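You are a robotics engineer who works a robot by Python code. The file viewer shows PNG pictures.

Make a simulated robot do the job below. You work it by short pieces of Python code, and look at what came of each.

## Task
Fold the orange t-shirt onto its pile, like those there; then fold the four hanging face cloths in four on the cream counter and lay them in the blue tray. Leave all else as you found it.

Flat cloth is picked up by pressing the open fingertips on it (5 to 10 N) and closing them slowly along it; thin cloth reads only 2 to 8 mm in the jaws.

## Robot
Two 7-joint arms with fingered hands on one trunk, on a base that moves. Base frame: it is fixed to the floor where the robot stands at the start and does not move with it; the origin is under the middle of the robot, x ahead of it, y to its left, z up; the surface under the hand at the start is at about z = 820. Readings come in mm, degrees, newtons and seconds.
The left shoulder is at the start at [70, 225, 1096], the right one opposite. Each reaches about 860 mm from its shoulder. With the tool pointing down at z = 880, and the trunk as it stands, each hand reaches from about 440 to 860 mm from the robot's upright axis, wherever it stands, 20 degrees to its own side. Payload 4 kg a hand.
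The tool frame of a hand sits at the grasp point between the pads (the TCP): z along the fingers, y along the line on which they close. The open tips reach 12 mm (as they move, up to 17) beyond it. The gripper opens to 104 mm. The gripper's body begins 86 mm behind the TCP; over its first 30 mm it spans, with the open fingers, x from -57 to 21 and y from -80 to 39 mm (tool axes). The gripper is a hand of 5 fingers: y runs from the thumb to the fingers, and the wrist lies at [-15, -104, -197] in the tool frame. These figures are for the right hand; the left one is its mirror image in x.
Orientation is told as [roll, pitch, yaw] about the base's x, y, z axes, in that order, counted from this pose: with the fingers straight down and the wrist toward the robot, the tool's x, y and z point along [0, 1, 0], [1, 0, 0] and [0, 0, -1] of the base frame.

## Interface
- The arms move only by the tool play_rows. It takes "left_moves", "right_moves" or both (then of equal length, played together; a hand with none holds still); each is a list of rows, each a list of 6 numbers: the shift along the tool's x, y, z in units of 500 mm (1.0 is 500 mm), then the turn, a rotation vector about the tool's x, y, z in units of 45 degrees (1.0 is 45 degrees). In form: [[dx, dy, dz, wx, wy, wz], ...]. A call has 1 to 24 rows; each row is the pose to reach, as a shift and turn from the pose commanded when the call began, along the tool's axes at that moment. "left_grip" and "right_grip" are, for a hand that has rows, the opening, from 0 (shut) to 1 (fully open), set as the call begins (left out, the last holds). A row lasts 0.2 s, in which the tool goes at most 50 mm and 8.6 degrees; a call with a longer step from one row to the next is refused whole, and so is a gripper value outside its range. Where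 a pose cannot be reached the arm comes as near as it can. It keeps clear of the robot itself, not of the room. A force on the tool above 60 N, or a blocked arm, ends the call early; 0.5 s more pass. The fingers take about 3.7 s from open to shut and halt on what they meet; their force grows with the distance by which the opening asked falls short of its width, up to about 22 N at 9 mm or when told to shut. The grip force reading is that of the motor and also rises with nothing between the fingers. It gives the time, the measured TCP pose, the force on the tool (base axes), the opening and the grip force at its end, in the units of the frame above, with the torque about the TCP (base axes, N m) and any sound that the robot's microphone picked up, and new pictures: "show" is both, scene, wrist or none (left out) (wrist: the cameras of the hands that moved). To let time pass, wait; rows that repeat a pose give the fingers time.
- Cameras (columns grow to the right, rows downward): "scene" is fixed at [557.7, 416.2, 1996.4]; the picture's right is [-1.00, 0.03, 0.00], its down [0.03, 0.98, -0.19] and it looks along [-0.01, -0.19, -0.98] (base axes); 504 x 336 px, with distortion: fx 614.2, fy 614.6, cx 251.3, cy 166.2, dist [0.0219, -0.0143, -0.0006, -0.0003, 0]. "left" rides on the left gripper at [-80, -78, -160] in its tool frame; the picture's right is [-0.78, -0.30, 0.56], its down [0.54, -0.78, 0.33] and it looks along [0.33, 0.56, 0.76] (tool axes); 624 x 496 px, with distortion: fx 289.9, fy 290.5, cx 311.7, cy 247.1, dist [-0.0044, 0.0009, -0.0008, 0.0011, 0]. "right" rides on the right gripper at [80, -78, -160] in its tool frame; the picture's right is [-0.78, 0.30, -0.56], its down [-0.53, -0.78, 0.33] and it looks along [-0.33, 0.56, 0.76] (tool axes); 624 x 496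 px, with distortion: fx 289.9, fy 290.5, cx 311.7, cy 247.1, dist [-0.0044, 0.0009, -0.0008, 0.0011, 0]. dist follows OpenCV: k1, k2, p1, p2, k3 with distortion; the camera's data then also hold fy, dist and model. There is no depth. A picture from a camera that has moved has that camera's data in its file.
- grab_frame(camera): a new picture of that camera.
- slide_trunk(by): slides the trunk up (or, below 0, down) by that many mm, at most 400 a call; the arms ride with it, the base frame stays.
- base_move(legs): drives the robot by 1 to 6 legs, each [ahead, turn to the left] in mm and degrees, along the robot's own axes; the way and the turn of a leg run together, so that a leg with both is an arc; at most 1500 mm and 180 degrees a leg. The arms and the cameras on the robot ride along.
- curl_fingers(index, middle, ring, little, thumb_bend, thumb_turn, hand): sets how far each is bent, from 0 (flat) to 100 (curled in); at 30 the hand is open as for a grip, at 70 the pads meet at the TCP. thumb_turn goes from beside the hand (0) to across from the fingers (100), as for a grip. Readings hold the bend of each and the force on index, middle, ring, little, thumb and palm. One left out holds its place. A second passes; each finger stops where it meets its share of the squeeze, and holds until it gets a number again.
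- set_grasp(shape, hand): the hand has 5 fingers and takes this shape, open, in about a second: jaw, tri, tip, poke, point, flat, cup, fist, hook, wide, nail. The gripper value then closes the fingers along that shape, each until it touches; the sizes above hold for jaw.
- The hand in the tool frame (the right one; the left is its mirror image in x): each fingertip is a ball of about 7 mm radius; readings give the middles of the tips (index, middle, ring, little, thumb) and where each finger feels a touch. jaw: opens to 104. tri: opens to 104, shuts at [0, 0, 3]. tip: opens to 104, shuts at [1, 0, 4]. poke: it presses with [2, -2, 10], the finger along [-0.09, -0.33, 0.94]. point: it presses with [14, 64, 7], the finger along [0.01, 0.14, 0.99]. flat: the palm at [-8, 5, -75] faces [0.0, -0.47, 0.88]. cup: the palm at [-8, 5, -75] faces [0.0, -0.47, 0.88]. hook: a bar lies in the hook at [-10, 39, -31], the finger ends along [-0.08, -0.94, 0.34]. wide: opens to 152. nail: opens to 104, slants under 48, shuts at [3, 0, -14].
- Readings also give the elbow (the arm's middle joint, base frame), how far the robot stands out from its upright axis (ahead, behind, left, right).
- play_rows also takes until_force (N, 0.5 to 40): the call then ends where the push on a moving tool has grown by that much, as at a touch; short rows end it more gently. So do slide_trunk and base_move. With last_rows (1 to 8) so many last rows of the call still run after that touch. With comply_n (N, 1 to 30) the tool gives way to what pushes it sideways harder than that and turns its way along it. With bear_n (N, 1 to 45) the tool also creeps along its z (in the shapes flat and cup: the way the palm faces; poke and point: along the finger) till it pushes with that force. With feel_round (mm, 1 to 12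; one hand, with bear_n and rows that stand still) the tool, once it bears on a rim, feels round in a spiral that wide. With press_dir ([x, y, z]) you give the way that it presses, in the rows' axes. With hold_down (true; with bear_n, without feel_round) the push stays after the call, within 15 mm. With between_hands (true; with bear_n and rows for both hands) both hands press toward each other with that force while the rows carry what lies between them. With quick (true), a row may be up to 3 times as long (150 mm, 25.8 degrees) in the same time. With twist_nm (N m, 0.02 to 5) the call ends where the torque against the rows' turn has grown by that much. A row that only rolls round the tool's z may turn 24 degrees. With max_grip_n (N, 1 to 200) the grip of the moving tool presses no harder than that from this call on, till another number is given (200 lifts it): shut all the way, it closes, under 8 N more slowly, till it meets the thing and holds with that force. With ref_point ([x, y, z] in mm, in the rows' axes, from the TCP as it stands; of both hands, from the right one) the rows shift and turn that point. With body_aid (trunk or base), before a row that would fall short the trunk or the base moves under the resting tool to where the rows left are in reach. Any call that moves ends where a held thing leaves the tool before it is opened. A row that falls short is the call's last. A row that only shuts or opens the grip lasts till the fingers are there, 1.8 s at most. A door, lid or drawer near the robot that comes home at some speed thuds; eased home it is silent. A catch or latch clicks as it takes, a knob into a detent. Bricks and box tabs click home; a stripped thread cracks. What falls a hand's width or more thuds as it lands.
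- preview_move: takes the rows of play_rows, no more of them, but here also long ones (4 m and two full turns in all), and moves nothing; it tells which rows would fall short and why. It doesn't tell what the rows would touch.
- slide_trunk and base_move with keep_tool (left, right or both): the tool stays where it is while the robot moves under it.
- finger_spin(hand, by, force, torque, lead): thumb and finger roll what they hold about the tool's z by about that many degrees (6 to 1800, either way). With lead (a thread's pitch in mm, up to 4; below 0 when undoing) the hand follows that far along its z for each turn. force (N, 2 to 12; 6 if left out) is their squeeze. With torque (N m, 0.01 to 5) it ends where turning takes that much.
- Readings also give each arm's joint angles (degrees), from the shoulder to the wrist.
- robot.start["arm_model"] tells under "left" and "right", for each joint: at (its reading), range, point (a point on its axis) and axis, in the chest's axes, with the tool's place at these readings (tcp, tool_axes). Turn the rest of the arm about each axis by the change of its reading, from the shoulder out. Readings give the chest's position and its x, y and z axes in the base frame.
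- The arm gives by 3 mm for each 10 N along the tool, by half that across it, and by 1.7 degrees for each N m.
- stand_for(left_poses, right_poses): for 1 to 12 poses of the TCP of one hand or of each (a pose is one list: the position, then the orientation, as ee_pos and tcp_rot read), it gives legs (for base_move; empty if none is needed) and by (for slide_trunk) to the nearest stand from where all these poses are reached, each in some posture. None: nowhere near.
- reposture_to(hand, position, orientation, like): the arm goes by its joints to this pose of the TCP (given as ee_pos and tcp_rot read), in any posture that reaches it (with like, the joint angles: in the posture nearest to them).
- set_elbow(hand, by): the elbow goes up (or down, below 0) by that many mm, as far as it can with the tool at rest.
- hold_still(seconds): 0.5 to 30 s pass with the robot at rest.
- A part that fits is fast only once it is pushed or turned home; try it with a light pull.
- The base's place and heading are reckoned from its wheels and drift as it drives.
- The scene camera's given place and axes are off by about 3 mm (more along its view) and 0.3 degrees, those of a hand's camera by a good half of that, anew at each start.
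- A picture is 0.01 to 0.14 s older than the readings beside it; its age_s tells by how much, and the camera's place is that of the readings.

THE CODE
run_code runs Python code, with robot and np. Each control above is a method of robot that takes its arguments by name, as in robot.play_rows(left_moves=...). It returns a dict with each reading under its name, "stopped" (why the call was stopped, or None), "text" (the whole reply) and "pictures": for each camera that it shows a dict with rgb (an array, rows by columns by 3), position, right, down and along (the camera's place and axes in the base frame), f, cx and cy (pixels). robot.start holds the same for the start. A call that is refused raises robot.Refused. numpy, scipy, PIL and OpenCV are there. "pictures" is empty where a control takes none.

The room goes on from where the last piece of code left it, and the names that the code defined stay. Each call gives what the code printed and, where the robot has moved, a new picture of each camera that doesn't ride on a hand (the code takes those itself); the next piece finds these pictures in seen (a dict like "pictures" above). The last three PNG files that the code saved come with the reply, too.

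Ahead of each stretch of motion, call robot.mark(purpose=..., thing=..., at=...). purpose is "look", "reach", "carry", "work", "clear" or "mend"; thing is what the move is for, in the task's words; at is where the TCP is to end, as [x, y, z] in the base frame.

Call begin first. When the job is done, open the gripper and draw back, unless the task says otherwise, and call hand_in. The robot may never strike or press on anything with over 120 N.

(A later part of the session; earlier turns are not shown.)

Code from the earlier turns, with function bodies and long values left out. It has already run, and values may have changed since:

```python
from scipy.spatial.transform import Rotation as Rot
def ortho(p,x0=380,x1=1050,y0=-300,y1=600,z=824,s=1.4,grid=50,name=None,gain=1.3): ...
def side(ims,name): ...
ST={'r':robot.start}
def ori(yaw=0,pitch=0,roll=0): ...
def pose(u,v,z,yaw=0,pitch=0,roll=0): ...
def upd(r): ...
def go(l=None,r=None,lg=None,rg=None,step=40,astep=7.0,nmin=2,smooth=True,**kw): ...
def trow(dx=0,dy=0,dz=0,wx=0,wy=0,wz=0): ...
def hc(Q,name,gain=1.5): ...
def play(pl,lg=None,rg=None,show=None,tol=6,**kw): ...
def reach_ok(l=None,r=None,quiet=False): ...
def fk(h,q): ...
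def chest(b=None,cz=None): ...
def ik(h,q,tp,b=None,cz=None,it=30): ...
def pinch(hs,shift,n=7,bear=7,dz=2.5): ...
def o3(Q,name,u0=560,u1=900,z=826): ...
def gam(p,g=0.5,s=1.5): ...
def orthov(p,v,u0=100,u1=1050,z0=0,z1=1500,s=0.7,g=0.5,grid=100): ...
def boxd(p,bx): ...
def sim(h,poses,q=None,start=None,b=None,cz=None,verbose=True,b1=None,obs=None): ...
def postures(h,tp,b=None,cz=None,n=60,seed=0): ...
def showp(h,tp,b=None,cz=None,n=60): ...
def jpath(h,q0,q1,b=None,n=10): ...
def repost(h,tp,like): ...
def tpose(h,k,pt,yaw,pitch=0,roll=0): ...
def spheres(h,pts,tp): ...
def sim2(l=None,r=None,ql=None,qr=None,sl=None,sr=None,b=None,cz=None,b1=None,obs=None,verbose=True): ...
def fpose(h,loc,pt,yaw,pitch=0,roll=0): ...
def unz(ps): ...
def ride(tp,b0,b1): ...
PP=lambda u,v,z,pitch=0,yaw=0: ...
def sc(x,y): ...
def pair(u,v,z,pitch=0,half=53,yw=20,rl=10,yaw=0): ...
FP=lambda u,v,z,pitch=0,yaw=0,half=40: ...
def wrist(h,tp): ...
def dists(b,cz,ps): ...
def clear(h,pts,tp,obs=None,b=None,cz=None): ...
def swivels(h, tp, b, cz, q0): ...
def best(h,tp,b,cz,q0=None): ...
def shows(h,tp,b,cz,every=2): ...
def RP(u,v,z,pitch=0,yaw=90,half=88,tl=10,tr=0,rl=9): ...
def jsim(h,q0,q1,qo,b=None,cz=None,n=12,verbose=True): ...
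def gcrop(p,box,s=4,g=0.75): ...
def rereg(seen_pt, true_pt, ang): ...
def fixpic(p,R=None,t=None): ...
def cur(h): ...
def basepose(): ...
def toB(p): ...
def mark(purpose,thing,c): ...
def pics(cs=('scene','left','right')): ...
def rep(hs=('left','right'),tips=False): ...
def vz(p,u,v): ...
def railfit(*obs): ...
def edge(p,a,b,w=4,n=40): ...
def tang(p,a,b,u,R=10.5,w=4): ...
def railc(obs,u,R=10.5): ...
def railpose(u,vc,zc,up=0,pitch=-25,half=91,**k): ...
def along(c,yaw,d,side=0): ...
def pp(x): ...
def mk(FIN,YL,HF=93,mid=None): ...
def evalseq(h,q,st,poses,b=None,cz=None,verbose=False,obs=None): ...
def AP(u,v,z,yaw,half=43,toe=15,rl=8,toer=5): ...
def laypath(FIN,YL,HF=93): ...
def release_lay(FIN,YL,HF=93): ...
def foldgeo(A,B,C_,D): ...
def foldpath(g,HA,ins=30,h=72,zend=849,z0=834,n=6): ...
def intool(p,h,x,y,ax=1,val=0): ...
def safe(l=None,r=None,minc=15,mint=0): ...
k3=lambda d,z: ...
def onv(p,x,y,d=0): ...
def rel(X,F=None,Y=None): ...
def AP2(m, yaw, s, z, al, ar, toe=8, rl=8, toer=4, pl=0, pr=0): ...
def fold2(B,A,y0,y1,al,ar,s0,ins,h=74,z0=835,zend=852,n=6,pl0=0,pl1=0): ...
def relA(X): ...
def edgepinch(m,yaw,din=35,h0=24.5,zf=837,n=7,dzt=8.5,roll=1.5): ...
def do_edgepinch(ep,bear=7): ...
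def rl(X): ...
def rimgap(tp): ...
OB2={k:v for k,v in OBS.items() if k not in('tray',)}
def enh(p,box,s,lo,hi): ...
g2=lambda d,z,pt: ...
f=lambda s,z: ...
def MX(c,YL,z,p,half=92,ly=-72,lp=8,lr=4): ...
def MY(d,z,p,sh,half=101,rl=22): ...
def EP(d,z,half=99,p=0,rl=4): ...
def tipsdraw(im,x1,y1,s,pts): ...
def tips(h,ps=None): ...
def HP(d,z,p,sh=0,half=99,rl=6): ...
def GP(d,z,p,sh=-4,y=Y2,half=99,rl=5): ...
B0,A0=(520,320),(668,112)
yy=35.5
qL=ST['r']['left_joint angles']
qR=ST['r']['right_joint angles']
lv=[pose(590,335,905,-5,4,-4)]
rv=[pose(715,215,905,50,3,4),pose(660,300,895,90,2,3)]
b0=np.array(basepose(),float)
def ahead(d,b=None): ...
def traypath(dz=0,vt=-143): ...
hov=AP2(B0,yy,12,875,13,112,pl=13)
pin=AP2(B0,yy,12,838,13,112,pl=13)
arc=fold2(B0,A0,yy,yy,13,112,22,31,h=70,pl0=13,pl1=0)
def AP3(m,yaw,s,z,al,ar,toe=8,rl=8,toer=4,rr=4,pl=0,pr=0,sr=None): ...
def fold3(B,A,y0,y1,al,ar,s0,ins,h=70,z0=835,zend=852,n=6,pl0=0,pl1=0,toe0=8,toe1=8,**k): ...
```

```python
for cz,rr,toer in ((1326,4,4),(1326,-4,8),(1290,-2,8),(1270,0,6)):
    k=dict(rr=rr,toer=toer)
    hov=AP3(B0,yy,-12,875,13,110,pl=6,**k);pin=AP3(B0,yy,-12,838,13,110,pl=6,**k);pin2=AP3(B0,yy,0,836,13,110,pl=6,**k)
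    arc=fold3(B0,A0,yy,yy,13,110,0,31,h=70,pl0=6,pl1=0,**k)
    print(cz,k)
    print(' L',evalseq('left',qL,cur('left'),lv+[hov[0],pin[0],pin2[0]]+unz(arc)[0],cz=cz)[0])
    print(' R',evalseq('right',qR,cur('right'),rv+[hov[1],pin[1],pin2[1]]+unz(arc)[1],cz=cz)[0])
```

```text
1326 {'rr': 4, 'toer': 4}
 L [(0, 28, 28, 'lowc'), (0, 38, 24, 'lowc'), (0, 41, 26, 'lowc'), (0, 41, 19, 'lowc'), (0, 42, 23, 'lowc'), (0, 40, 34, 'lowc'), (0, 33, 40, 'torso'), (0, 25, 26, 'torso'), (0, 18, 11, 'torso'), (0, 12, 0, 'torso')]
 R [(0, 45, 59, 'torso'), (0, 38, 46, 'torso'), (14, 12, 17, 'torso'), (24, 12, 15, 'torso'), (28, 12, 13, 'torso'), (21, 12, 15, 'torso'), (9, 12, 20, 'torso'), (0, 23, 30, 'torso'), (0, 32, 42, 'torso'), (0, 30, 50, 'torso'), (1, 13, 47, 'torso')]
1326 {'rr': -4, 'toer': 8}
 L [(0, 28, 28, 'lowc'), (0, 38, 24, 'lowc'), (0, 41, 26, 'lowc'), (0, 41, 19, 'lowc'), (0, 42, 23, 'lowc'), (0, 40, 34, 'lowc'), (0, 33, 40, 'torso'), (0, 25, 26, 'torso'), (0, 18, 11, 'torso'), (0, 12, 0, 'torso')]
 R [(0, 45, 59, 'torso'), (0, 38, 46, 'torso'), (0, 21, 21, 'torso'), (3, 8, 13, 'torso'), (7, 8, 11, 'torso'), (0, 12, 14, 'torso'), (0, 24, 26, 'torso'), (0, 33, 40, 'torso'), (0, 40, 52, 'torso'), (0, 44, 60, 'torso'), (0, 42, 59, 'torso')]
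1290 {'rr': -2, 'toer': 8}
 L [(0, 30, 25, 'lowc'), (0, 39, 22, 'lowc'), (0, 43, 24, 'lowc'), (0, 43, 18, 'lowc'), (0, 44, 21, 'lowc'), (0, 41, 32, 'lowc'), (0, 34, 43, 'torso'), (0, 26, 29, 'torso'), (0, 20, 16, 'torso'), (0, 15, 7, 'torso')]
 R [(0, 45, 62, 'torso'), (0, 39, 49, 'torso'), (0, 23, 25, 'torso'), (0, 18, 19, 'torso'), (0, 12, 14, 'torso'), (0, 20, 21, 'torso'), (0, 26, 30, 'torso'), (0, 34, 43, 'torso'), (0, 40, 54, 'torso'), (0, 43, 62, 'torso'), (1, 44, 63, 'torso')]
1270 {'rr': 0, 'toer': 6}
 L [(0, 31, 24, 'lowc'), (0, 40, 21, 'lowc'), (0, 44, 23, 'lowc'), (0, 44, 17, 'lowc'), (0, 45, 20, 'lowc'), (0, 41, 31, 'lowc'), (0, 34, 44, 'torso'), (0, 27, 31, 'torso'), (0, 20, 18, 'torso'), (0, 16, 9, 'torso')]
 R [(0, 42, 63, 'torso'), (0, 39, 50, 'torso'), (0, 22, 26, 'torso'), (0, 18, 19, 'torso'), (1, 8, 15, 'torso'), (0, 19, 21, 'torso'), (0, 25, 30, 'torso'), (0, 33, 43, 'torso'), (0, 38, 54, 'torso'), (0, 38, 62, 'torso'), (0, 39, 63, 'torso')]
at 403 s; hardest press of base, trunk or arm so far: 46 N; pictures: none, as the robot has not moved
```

```python
KAP=dict(rr=-2,toer=8)
hov=AP3(B0,yy,-14,914,13,110,pl=6,**KAP)
lv=[pose(590,335,900,5,3,-3),pose(555,322,910,-25,5,-2)];rv=[pose(735,235,905,52,2,4),pose(672,312,912,88,2,3)]
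if safe(lv+[hov[0]],rv+[hov[1]]):
    mark('reach','beige face cloth',hov[1])
    go(lv+[hov[0]],rv+[hov[1]],lg=0.24,rg=0.24,step=36)
    if ST['ok']: upd(robot.slide_trunk(by=-36))
rep(tips=True)
P=pics()
side([gam(P['left'],0.7,1.4),gam(P['right'],0.7,1.4)],'h.png')
side([ortho(P['left'],480,820,60,420,z=826,s=2.4,gain=1.6),ortho(P['right'],480,820,60,420,z=826,s=2.4,gain=1.6)],'o.png')
ortho(P['scene'],480,820,60,420,z=826,s=2.4,name='s.png')
```

```text
left end q [54, 22, -70, 76, 74, -58, -46] elb [ 160.  394. 1149.] err 0 {'lowc': 19, 'torso': 29}
right end q [57, 1, -46, 37, 68, -61, -61] elb [ 542.    5. 1156.] err 0 {'torso': 27}
t 407.4 stopped: None base [135.7 -71.   41.8] chest z 1290.6 []
  left [538.6 316.  878.8] rpy [  7.7   4.8 -45.7] F [0.8 2.1 0.1] w 25.5 ff [0.1, 0.1, 0.1, 0.0, 0.0, 0.1] elb [ 161.1  392.3 1113. ] q [54, 21, -70, 75, 74, -58, -47]
    tips [[547.9, 299.0, 872.8], [560.0, 310.5, 874.9], [572.7, 321.3, 880.7], [584.2, 328.3, 894.9], [524.1, 331.4, 878.0]]
  right [616.9 372.  879.7] rpy [ -1.9  -0.2 117.4] F [1.1 1.  0.1] w 26.2 ff [0.0, 0.0, 0.0, 0.1, 0.0, 0.0] elb [ 538.9    6.  1122. ] q [57, 0, -45, 36, 68, -62, -61]
    tips [[602.7, 385.8, 876.4], [618.6, 394.4, 875.8], [632.1, 402.4, 881.0], [644.8, 411.4, 893.3], [627.2, 353.7, 875.8]]
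at 407 s; hardest press of base, trunk or arm so far: 46 N; pictures: scene, h.png, o.png, s.png
```

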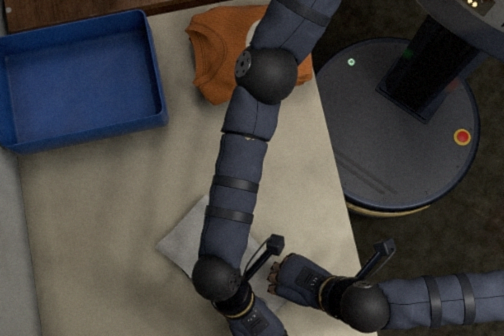

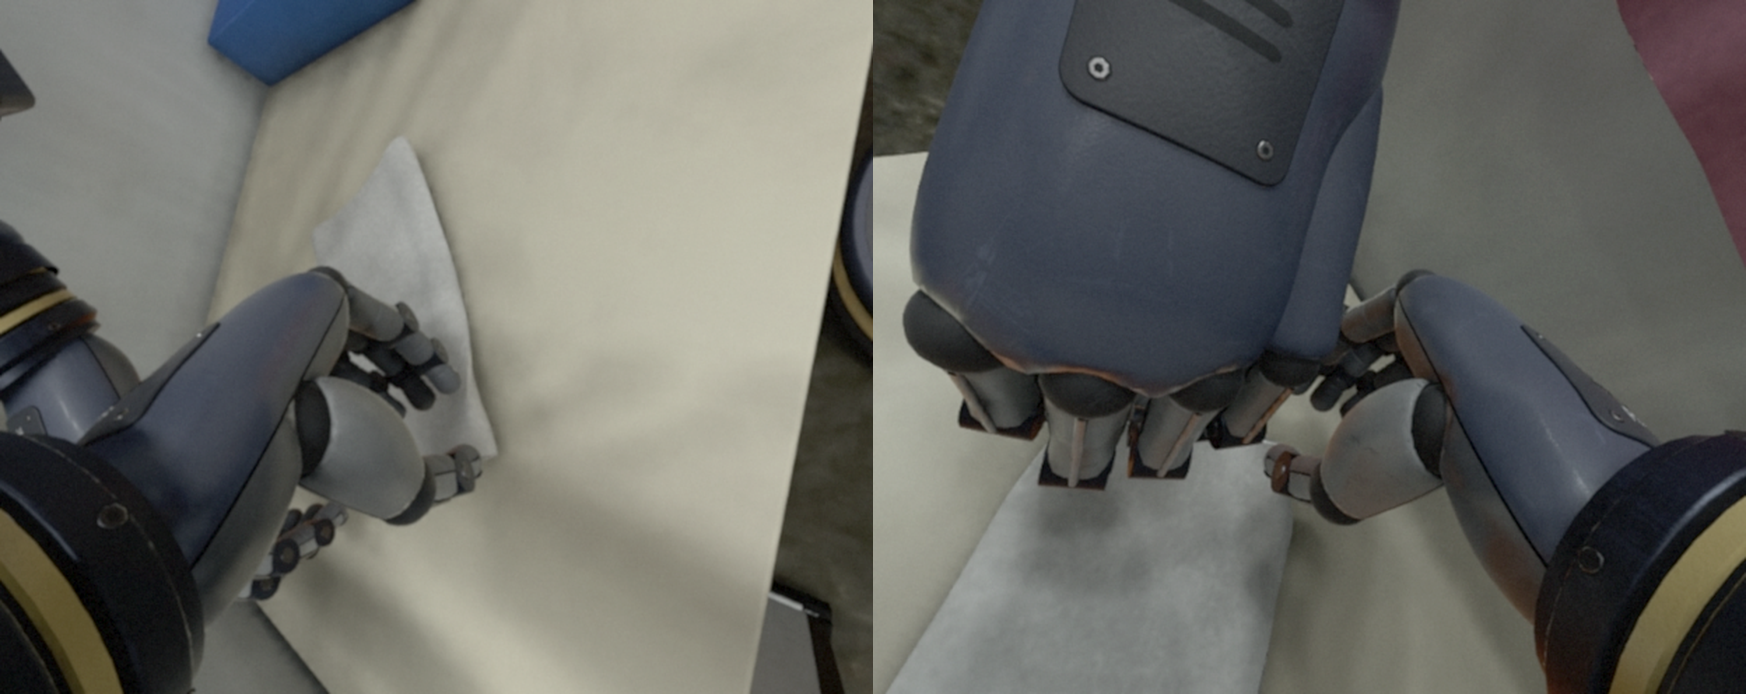

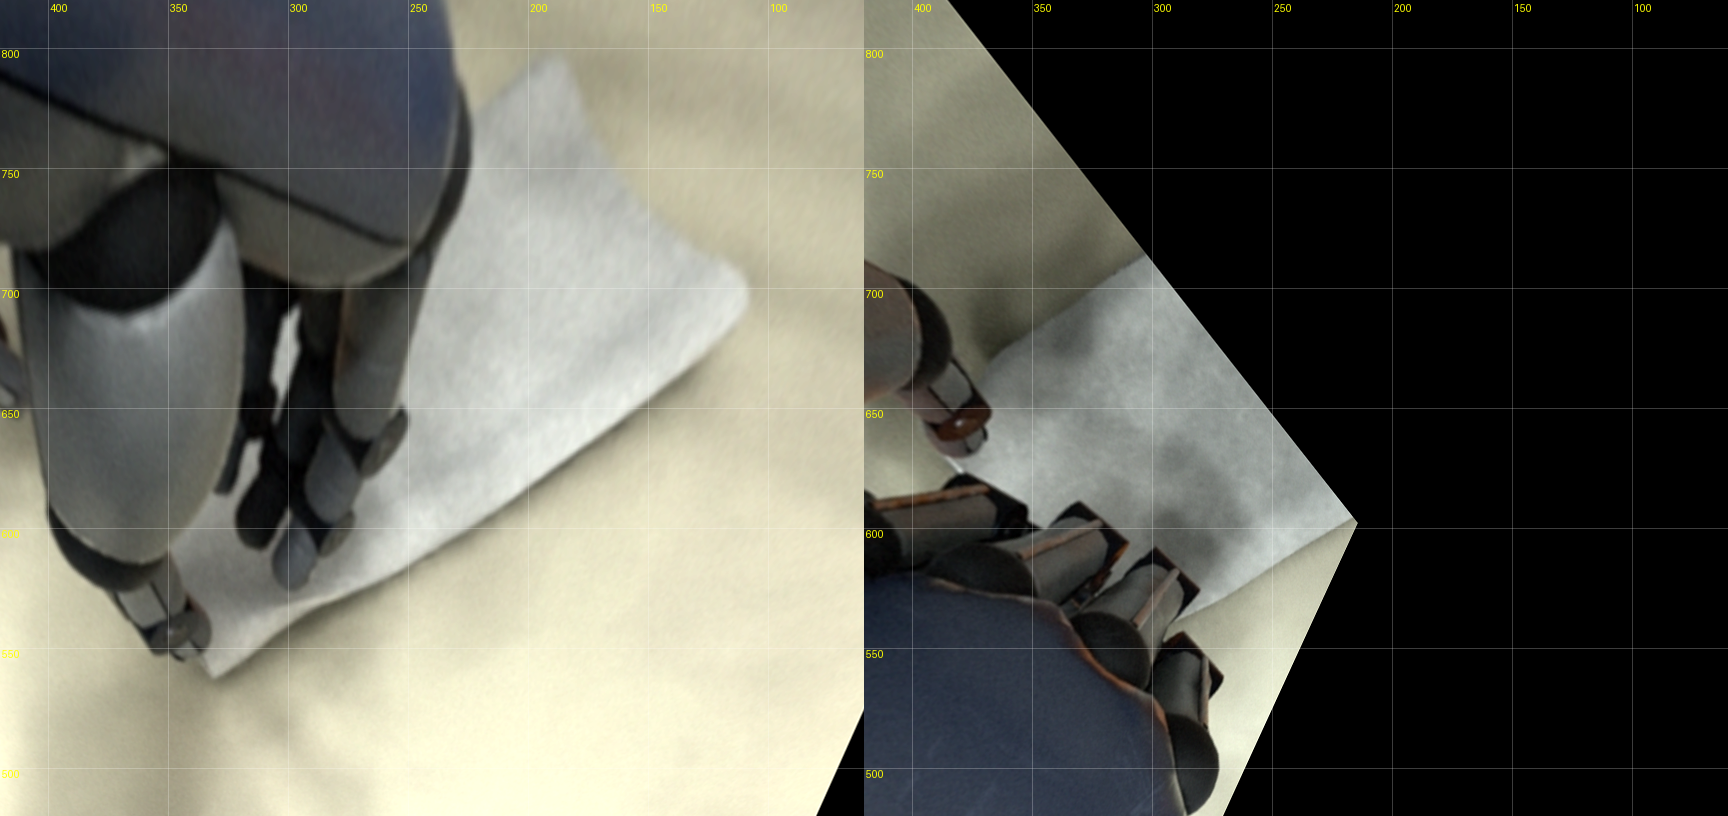

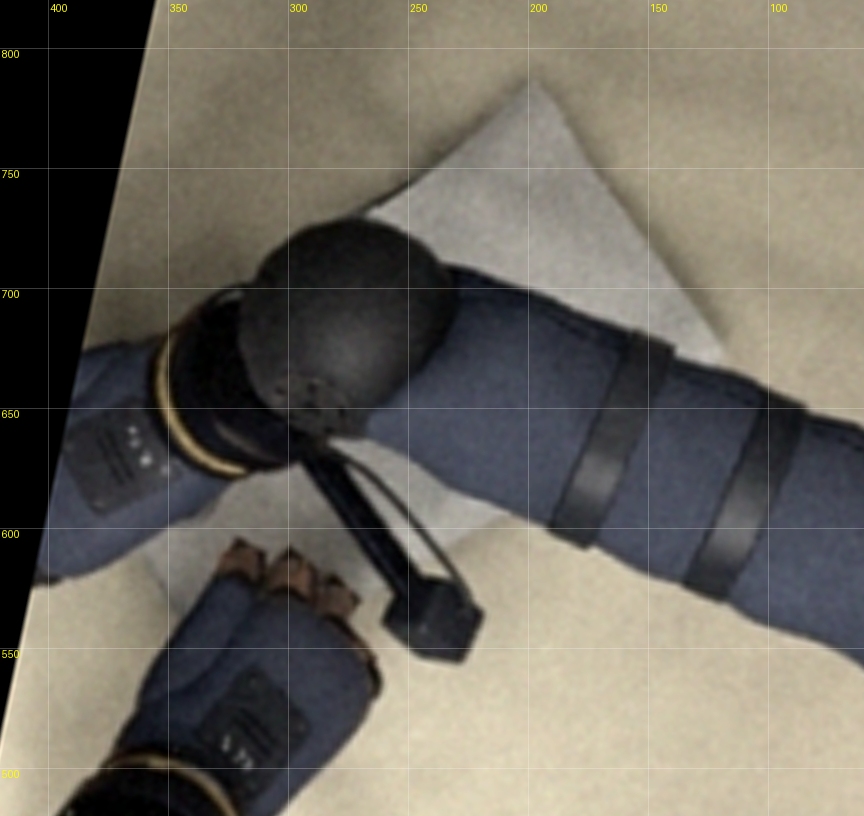

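```python
B1,A1=(532,330),(668,113);y0,y1=30,35.5
pin=AP3(B1,y0,-11,838,13,107,pl=4,sr=-15,**KAP)
pre=AP3(B1,y0,-11,856,13,107,pl=4,sr=-15,**KAP)
post=AP3(B1,y0,1,836,13,107,pl=4,sr=-3,**KAP)
if safe([pre[0],pin[0],post[0]],[pre[1],pin[1],post[1]],minc=12):
    mark('reach','beige face cloth',pin[1])
    go([pre[0],pin[0]],[pre[1],pin[1]],step=16)
    rep(tips=True)
P=pics()
side([gcrop(P['left'],(230,210,450,400),4,0.6),gcrop(P['right'],(170,210,390,400),4,0.6)],'h.png')
```

```text
left end q [52, 19, -68, 63, 82, -56, -66] elb [ 171.  379. 1101.] err 0 {'lowc': -2}
right end q [59, -6, -43, 18, 69, -53, -68] elb [ 520.   35. 1135.] err 0 {'torso': 17}
at 407 s; hardest press of base, trunk or arm so far: 46 N; pictures: h.png
```

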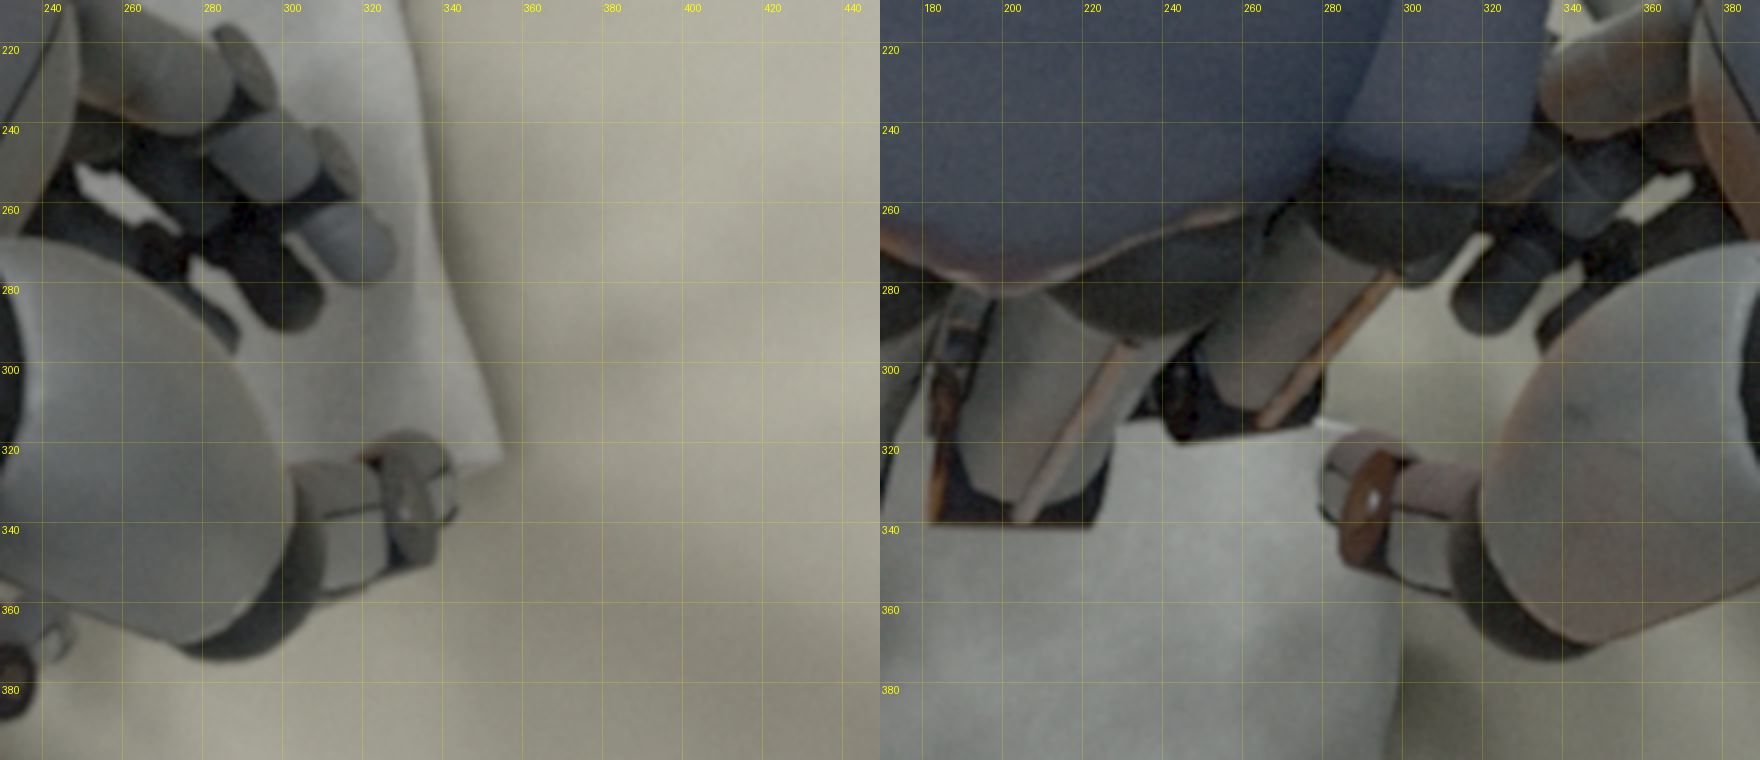

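```python
for toe,rl,pl in ((20,10,0),(24,10,0),(20,14,0),(24,12,1)):
    K=dict(KAP,toe=toe,rl=rl,pl=pl)
    pin=AP3(B1,y0,-11,838,14,107,sr=-15,**K);post=AP3(B1,y0,1,836,14,107,sr=-3,**K)
    print(toe,rl,pl,evalseq('left',ST['r']['left_joint angles'],cur('left'),[pin[0],post[0]])[0],[np.round(t).tolist() for t in tips('left',pin[0])])
```

```text
20 10 0 [(0, 45, 12, 'lowc'), (0, 45, 2, 'lowc')] [[561.0, 311.0, 835.0], [572.0, 324.0, 837.0], [583.0, 336.0, 844.0], [592.0, 345.0, 858.0], [534.0, 341.0, 834.0]]
24 10 0 [(0, 45, 16, 'lowc'), (0, 46, 7, 'lowc')] [[562.0, 312.0, 835.0], [572.0, 325.0, 837.0], [582.0, 339.0, 844.0], [590.0, 348.0, 859.0], [533.0, 340.0, 834.0]]
20 14 0 [(0, 46, 17, 'lowc'), (0, 47, 8, 'lowc')] [[561.0, 311.0, 835.0], [572.0, 324.0, 838.0], [582.0, 336.0, 846.0], [590.0, 345.0, 862.0], [534.0, 341.0, 834.0]]
24 12 1 [(0, 45, 21, 'lowc'), (0, 47, 12, 'lowc')] [[562.0, 312.0, 835.0], [572.0, 325.0, 838.0], [582.0, 339.0, 845.0], [590.0, 348.0, 860.0], [533.0, 340.0, 834.0]]
at 407 s; hardest press of base, trunk or arm so far: 46 N; pictures: none, as the robot has not moved
```

```python
K=dict(KAP,toe=24,rl=10,pl=0)
pin=AP3(B1,y0,-11,838,18,107,sr=-15,**K);pre=AP3(B1,y0,-11,856,18,107,sr=-15,**K)
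post=AP3(B1,y0,-4,836,15,107,sr=-3,**K)
if safe([pre[0],pin[0],post[0]],[pre[1],pin[1],post[1]],minc=10):
    mark('reach','beige face cloth',pin[1])
    go([pre[0],pin[0]],[pre[1],pin[1]],step=16)
    P=pics(('left','right'))
    side([gcrop(P['left'],(230,210,450,400),4,0.6),gcrop(P['right'],(170,210,390,400),4,0.6)],'h0.png')
    rep(tips=True)
    pinch(('left','right'),{'left':-8,'right':11},n=7,bear=7)
    rep(tips=True)
P=pics()
side([gcrop(P['left'],(230,210,450,400),4,0.6),gcrop(P['right'],(170,210,390,400),4,0.6)],'h.png')
```

```text
left end q [47, 23, -66, 71, 74, -44, -49] elb [ 137.  381. 1084.] err 0 {'lowc': 10}
right end q [59, -6, -43, 18, 69, -53, -68] elb [ 520.   35. 1135.] err 0 {'torso': 17}
t 408.9 stopped: None base [135.7 -71.   41.8] chest z 1290.6 []
  left [553.2 330.2 839.1] rpy [  9.3  -4.  -36.5] F [-0.   2.6  2.5] w 25.5 ff [0.0, 0.0, 0.0, 0.0, 0.0, 0.0] elb [ 142.3  377.1 1084. ] q [47, 22, -66, 70, 74, -45, -49]
    tips [[565.7, 314.6, 835.9], [575.6, 328.1, 838.5], [585.5, 341.2, 844.9], [593.7, 351.0, 859.7], [536.7, 342.9, 835.1]]
  right [631.9 371.  837.8] rpy [ -2.   -0.5 112.2] F [-0.2  0.8  1.1] w 26.2 ff [0.0, 0.0, 0.0, 0.0, 0.0, 0.0] elb [ 526.    21.3 1126. ] q [57, -3, -43, 23, 69, -54, -67]
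    tips [[619.0, 386.0, 834.5], [635.5, 393.2, 834.0], [649.8, 399.9, 839.2], [663.2, 407.6, 851.6], [640.5, 351.9, 833.8]]
pressed {'left': np.float64(5.3), 'right': np.float64(8.4)} {'left': array([554.4, 329.8, 836.1]), 'right': array([631.9, 371.4, 835.3])}
t 412.1 stopped: None base [135.6 -70.9  41.8] chest z 1290.6 []
  left [550.3 333.7 836. ] rpy [  9.6  -4.5 -36.5] F [3.7 0.3 6.8] w 0.7 ff [0.0, 0.0, 0.0, 0.0, 0.0, 0.0] elb [ 139.3  377.8 1082. ] q [47, 22, -65, 70, 75, -44, -51]
    tips [[560.4, 319.8, 832.2], [565.3, 336.6, 833.8], [570.0, 353.3, 840.8], [576.6, 362.4, 855.3], [549.3, 333.0, 834.1]]
  right [628.  378.7 835. ] rpy [ -2.1  -0.4 112.1] F [ 0.2 -3.   8.3] w 0.0 ff [0.0, 0.0, 0.0, 0.0, 0.0, 0.0] elb [ 513.    49.9 1153. ] q [62, -9, -40, 9, 71, -52, -74]
    tips [[620.7, 376.0, 831.6], [638.5, 382.1, 832.6], [654.1, 388.6, 835.7], [665.4, 396.0, 848.3], [632.3, 364.1, 831.7]]
at 412 s; hardest press of base, trunk or arm so far: 46 N; pictures: scene, h0.png, h.png
```

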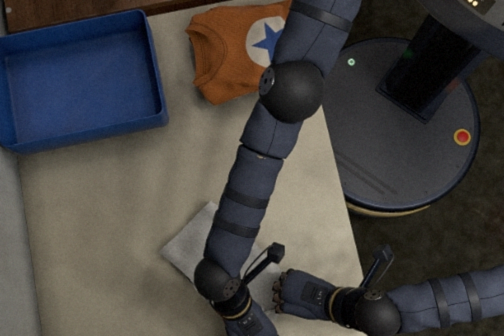

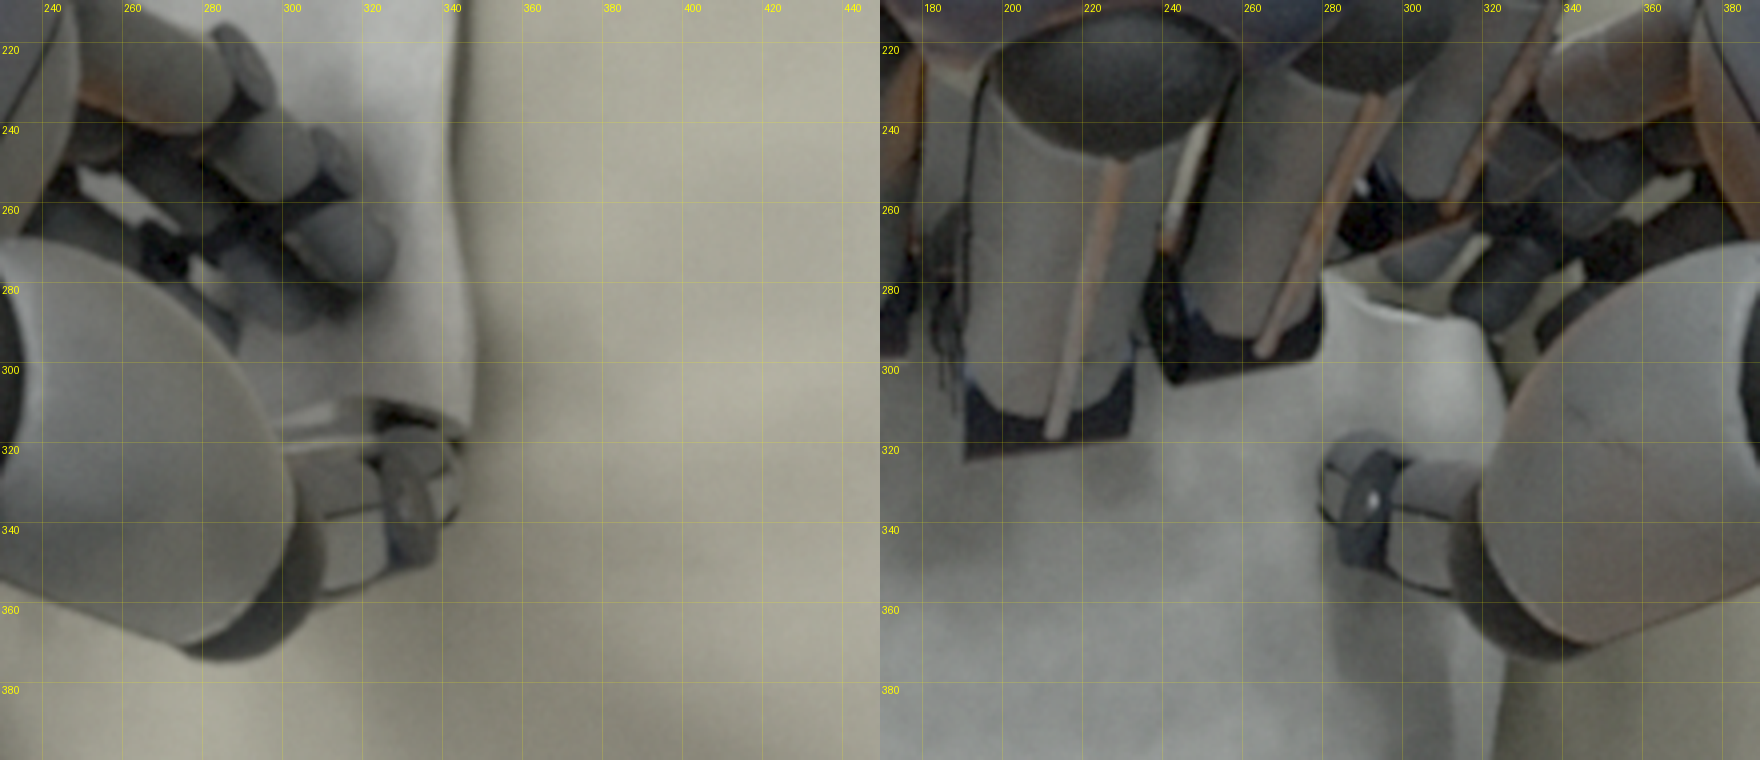

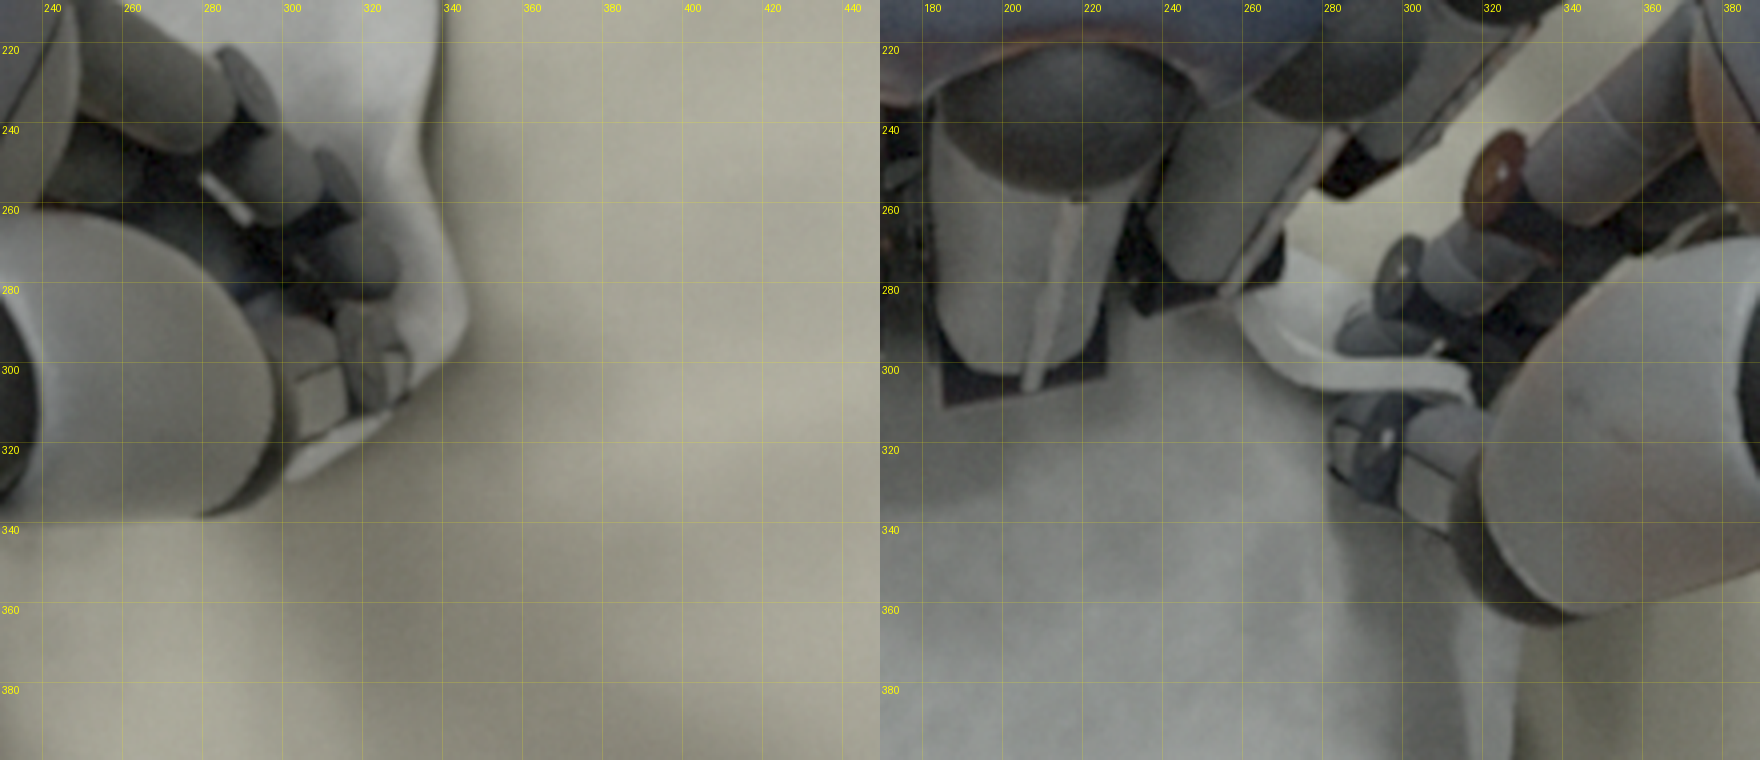

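```python
side([gcrop(P['right'],(240,240,350,350),8,0.5),gcrop(P['left'],(260,240,370,350),8,0.5)],'h.png')
gam(P['left'],0.6,2).save('l.png')
gcrop(P['left'],(140,340,290,460),7,0.5).save('l2.png')
```

```text
at 412 s; hardest press of base, trunk or arm so far: 46 N; pictures: h.png, l.png, l2.png
```

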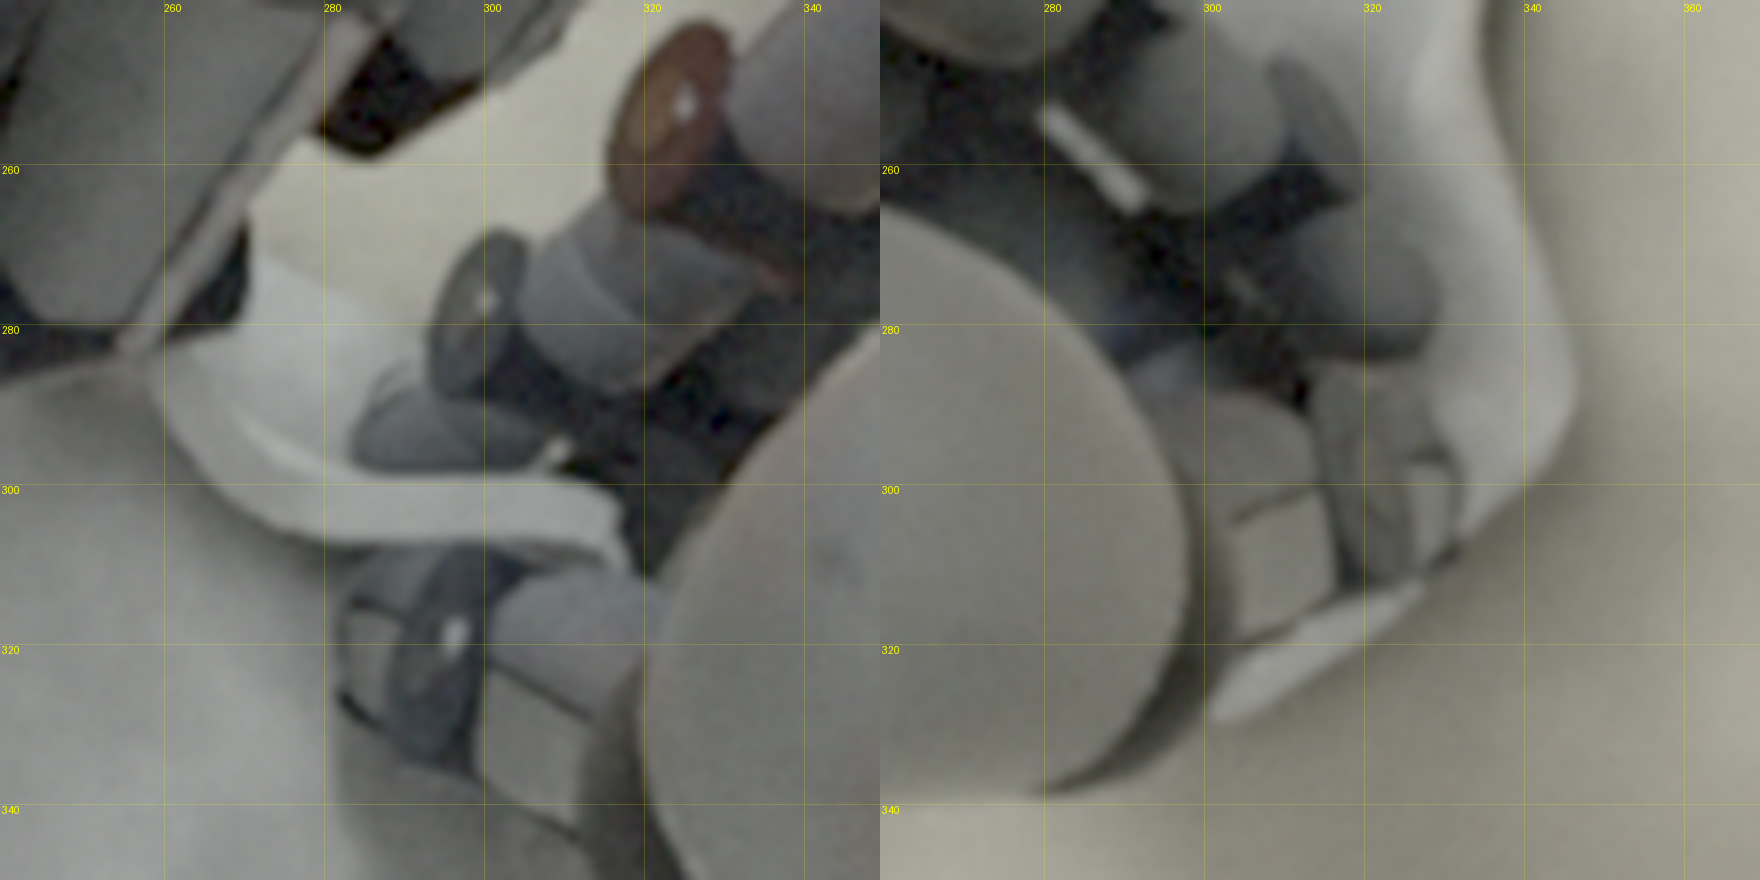

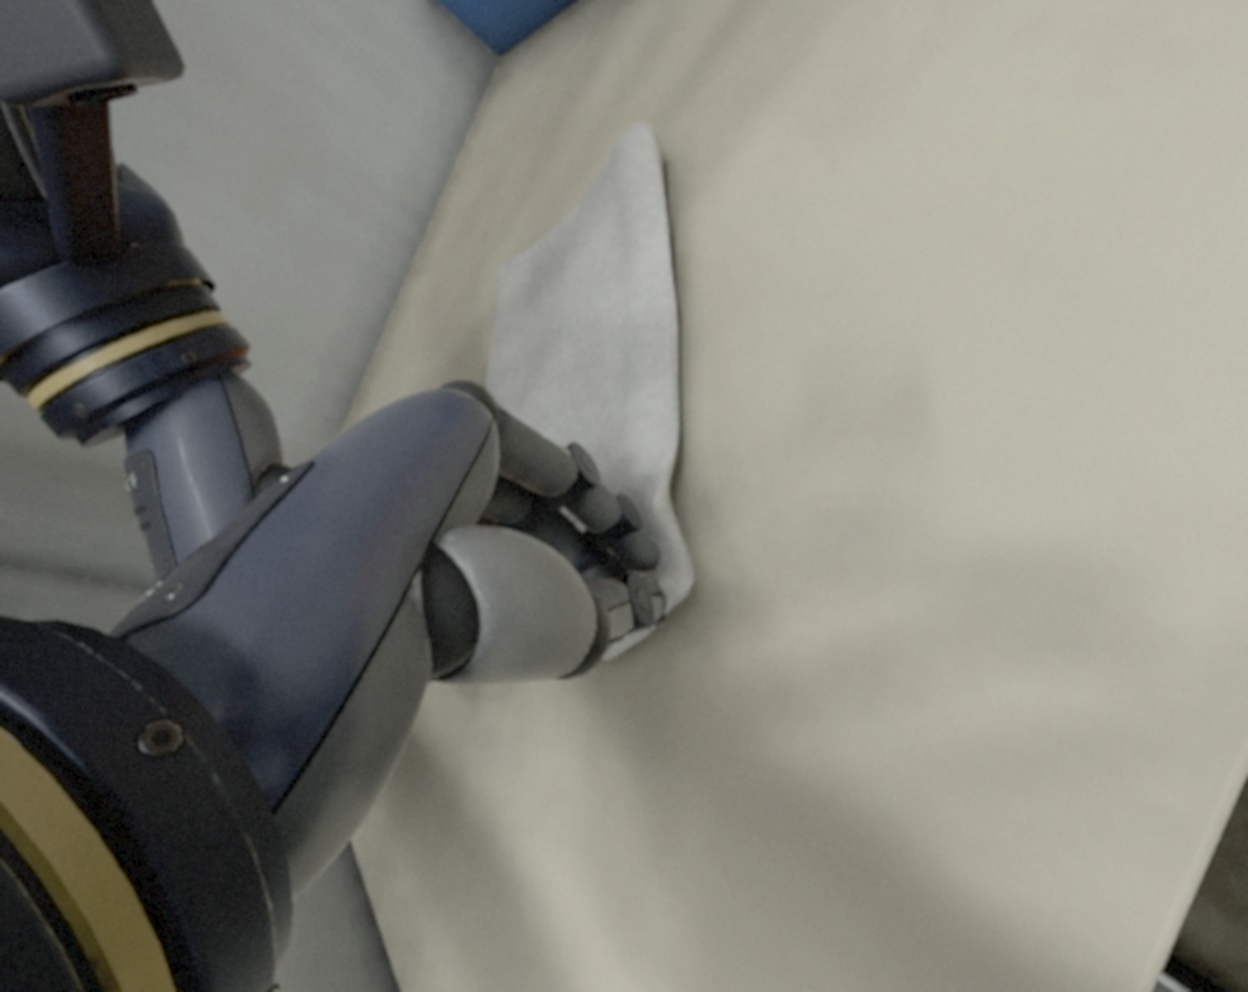

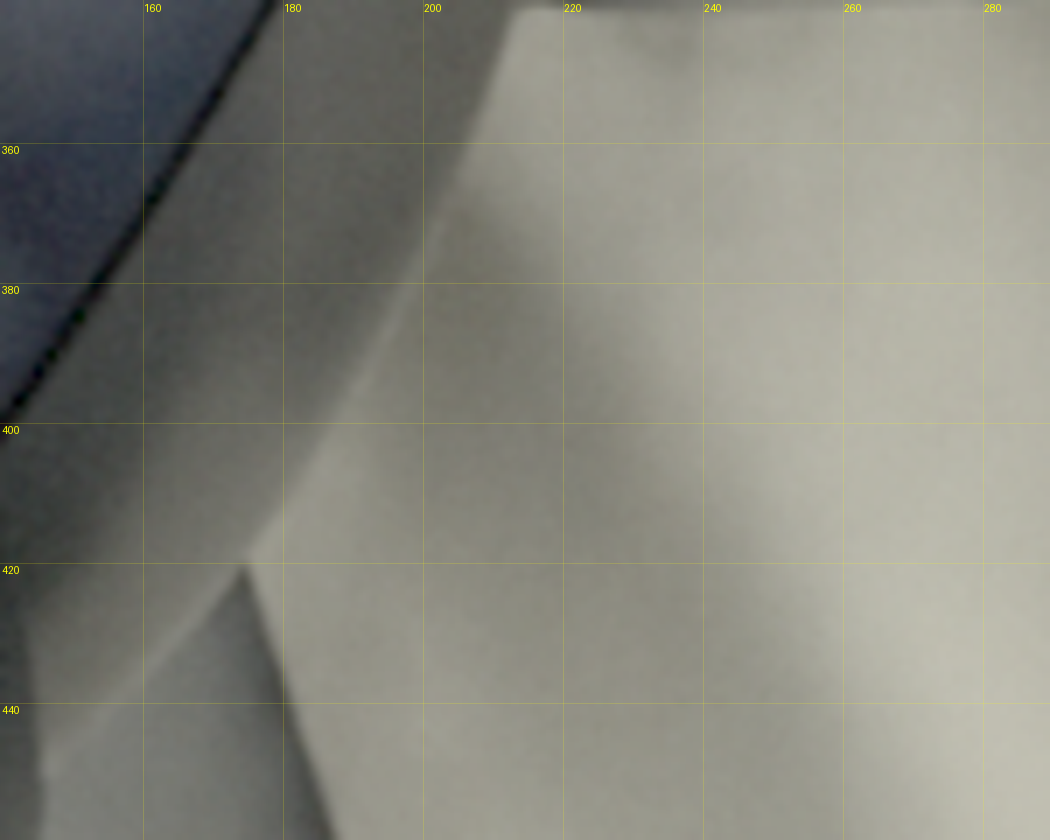

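```python
Lc=cur('left');Rc=cur('right')
up=lambda p,dz,du=0,dv=0:(p[0]+[du,dv,dz],p[1])
mark('mend','beige face cloth',up(Rc,50))
go(up(Lc,4),up(Rc,4,1,-2),lg=0.24,rg=0.26,nmin=5)
YS=113
lw=[up(Lc,30,-5,-8),pose(510,305,900,-25,-4,5),pose(480,290,925,-15,-8,0)]
rw=[up(Rc,30,4,-8),pose(690,270,895,112,-4,0),pose(728,160,890,YS,-6,1)]
if safe(lw,rw,minc=10):
    go(lw,rw,rg=0.33,step=34)
rep(tips=True)
P=pics()
side([gam(P['left'],0.7,1.4),gam(P['right'],0.7,1.4)],'h.png')
side([ortho(P['scene'],480,820,60,420,z=826,s=2.4),ortho(P['right'],480,820,60,420,z=826,s=2.4,gain=1.6)],'o.png')
ortho(P['left'],480,820,60,420,z=826,s=2.4,gain=1.5,name='s.png')
```

```text
left end q [40, 37, -60, 106, 52, -51, 0] elb [  54.  403. 1087.] err 0 {'lowc': 13}
right end q [40, 32, -32, 65, 82, -72, -66] elb [ 594. -186. 1082.] err 0 {'torso': 23}
t 417.9 stopped: None base [135.7 -71.   41.8] chest z 1290.7 []
  left [481.  290.  923.5] rpy [  0.2  -7.7 -15. ] F [-1.   1.2 -0.4] w 24.8 ff [0.0, 0.1, 0.0, 0.0, 0.0, 0.1] elb [  55.2  400.  1084. ] q [40, 36, -59, 105, 52, -52, 0]
    tips [[498.3, 278.2, 921.8], [503.4, 294.7, 922.5], [507.4, 310.8, 926.7], [511.2, 326.6, 938.7], [461.8, 294.8, 918.1]]
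  right [729.7 159.3 889.1] rpy [  0.9  -6.2 113.1] F [-0.3  2.4 -0.2] w 34.0 ff [0.1, 0.0, 0.0, 0.0, 0.0, 0.1] elb [ 606.3 -193.9 1100. ] q [43, 36, -41, 64, 90, -67, -67]
    tips [[714.6, 179.8, 888.0], [729.7, 186.2, 887.4], [744.6, 192.8, 892.2], [759.6, 200.6, 903.1], [739.3, 136.3, 883.2]]
Traceback (most recent call last):
  File "code208", line 13, in <module>
    side([ortho(P['scene'],480,820,60,420,z=826,s=2.4),ortho(P['right'],480,820,60,420,z=826,s=2.4,gain=1.6)],'o.png')
          ~~~~~^^^^^^^^^^^^^^^^^^^^^^^^^^^^^^^^^^^^^^^
  File "code4", line 6, in ortho
    uv=proj(p,np.stack([X.ravel(),Y.ravel(),np.full(X.size,z)],1)@RW.T).astype(np.float32)
       ~~~~^^^^^^^^^^^^^^^^^^^^^^^^^^^^^^^^^^^^^^^^^^^^^^^^^^^^^^^^^^^^
  File "code2", line 9, in proj
    c=(X-np.array(p['position']))@Rc(p).T
                                  ~~^^^
TypeError: 'tuple' object is not callable
at 418 s; hardest press of base, trunk or arm so far: 46 N; pictures: scene, h.png
```

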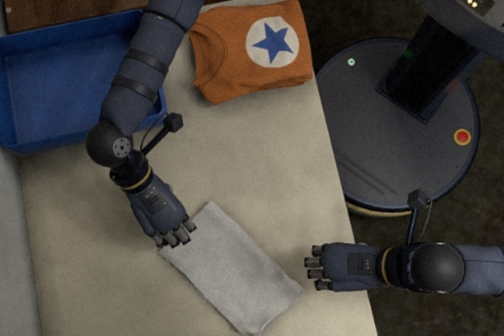

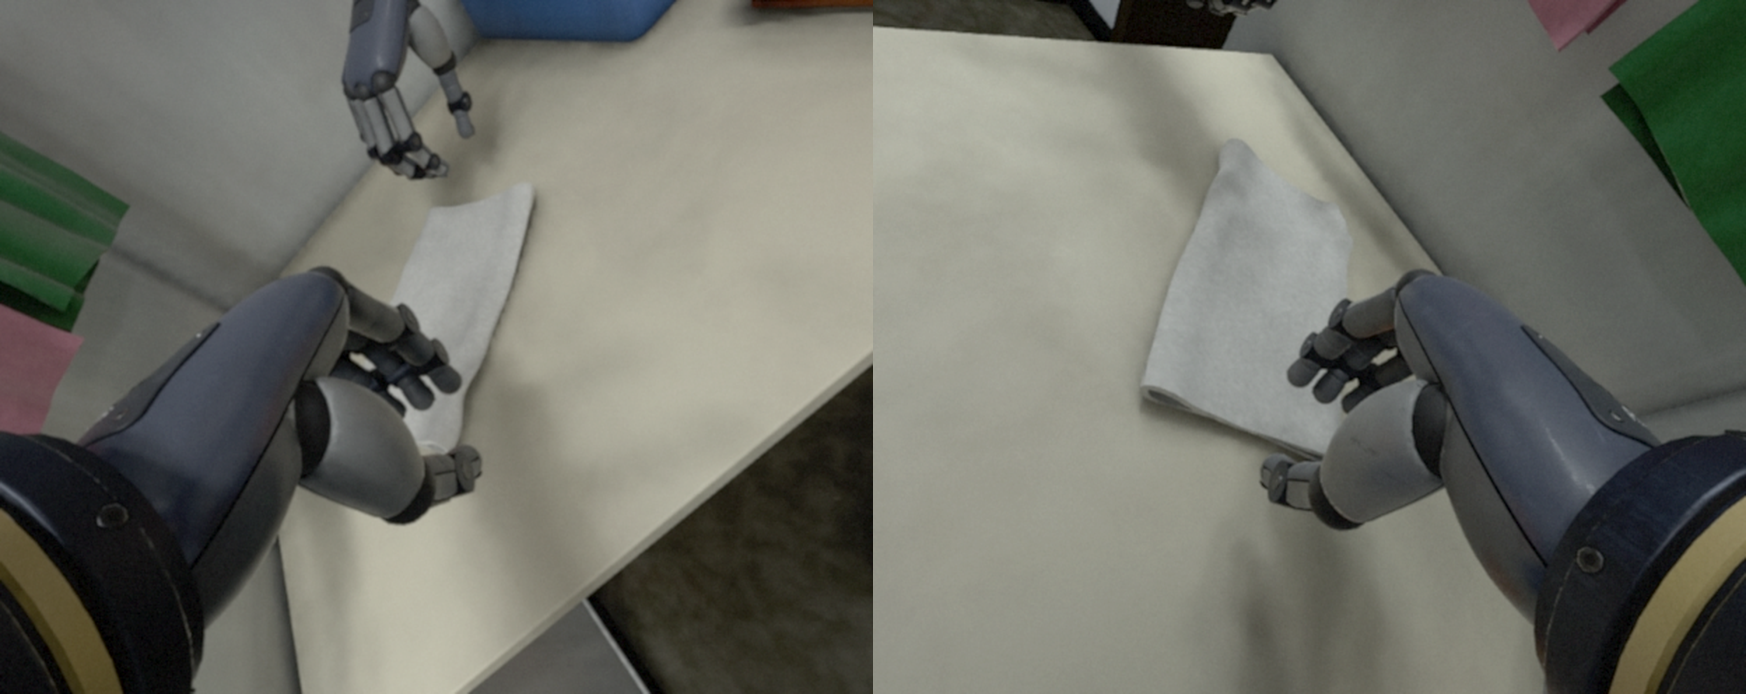

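```python
def Rc(p): return np.array([p['right'],p['down'],p['along']])
side([ortho(P['scene'],480,820,60,420,z=826,s=2.4),ortho(P['right'],480,820,60,420,z=826,s=2.4,gain=1.6)],'o.png')
gcrop(P['right'],(170,240,340,350),8,0.6).save('r.png')
```

```text
at 418 s; hardest press of base, trunk or arm so far: 46 N; pictures: o.png, r.png
```

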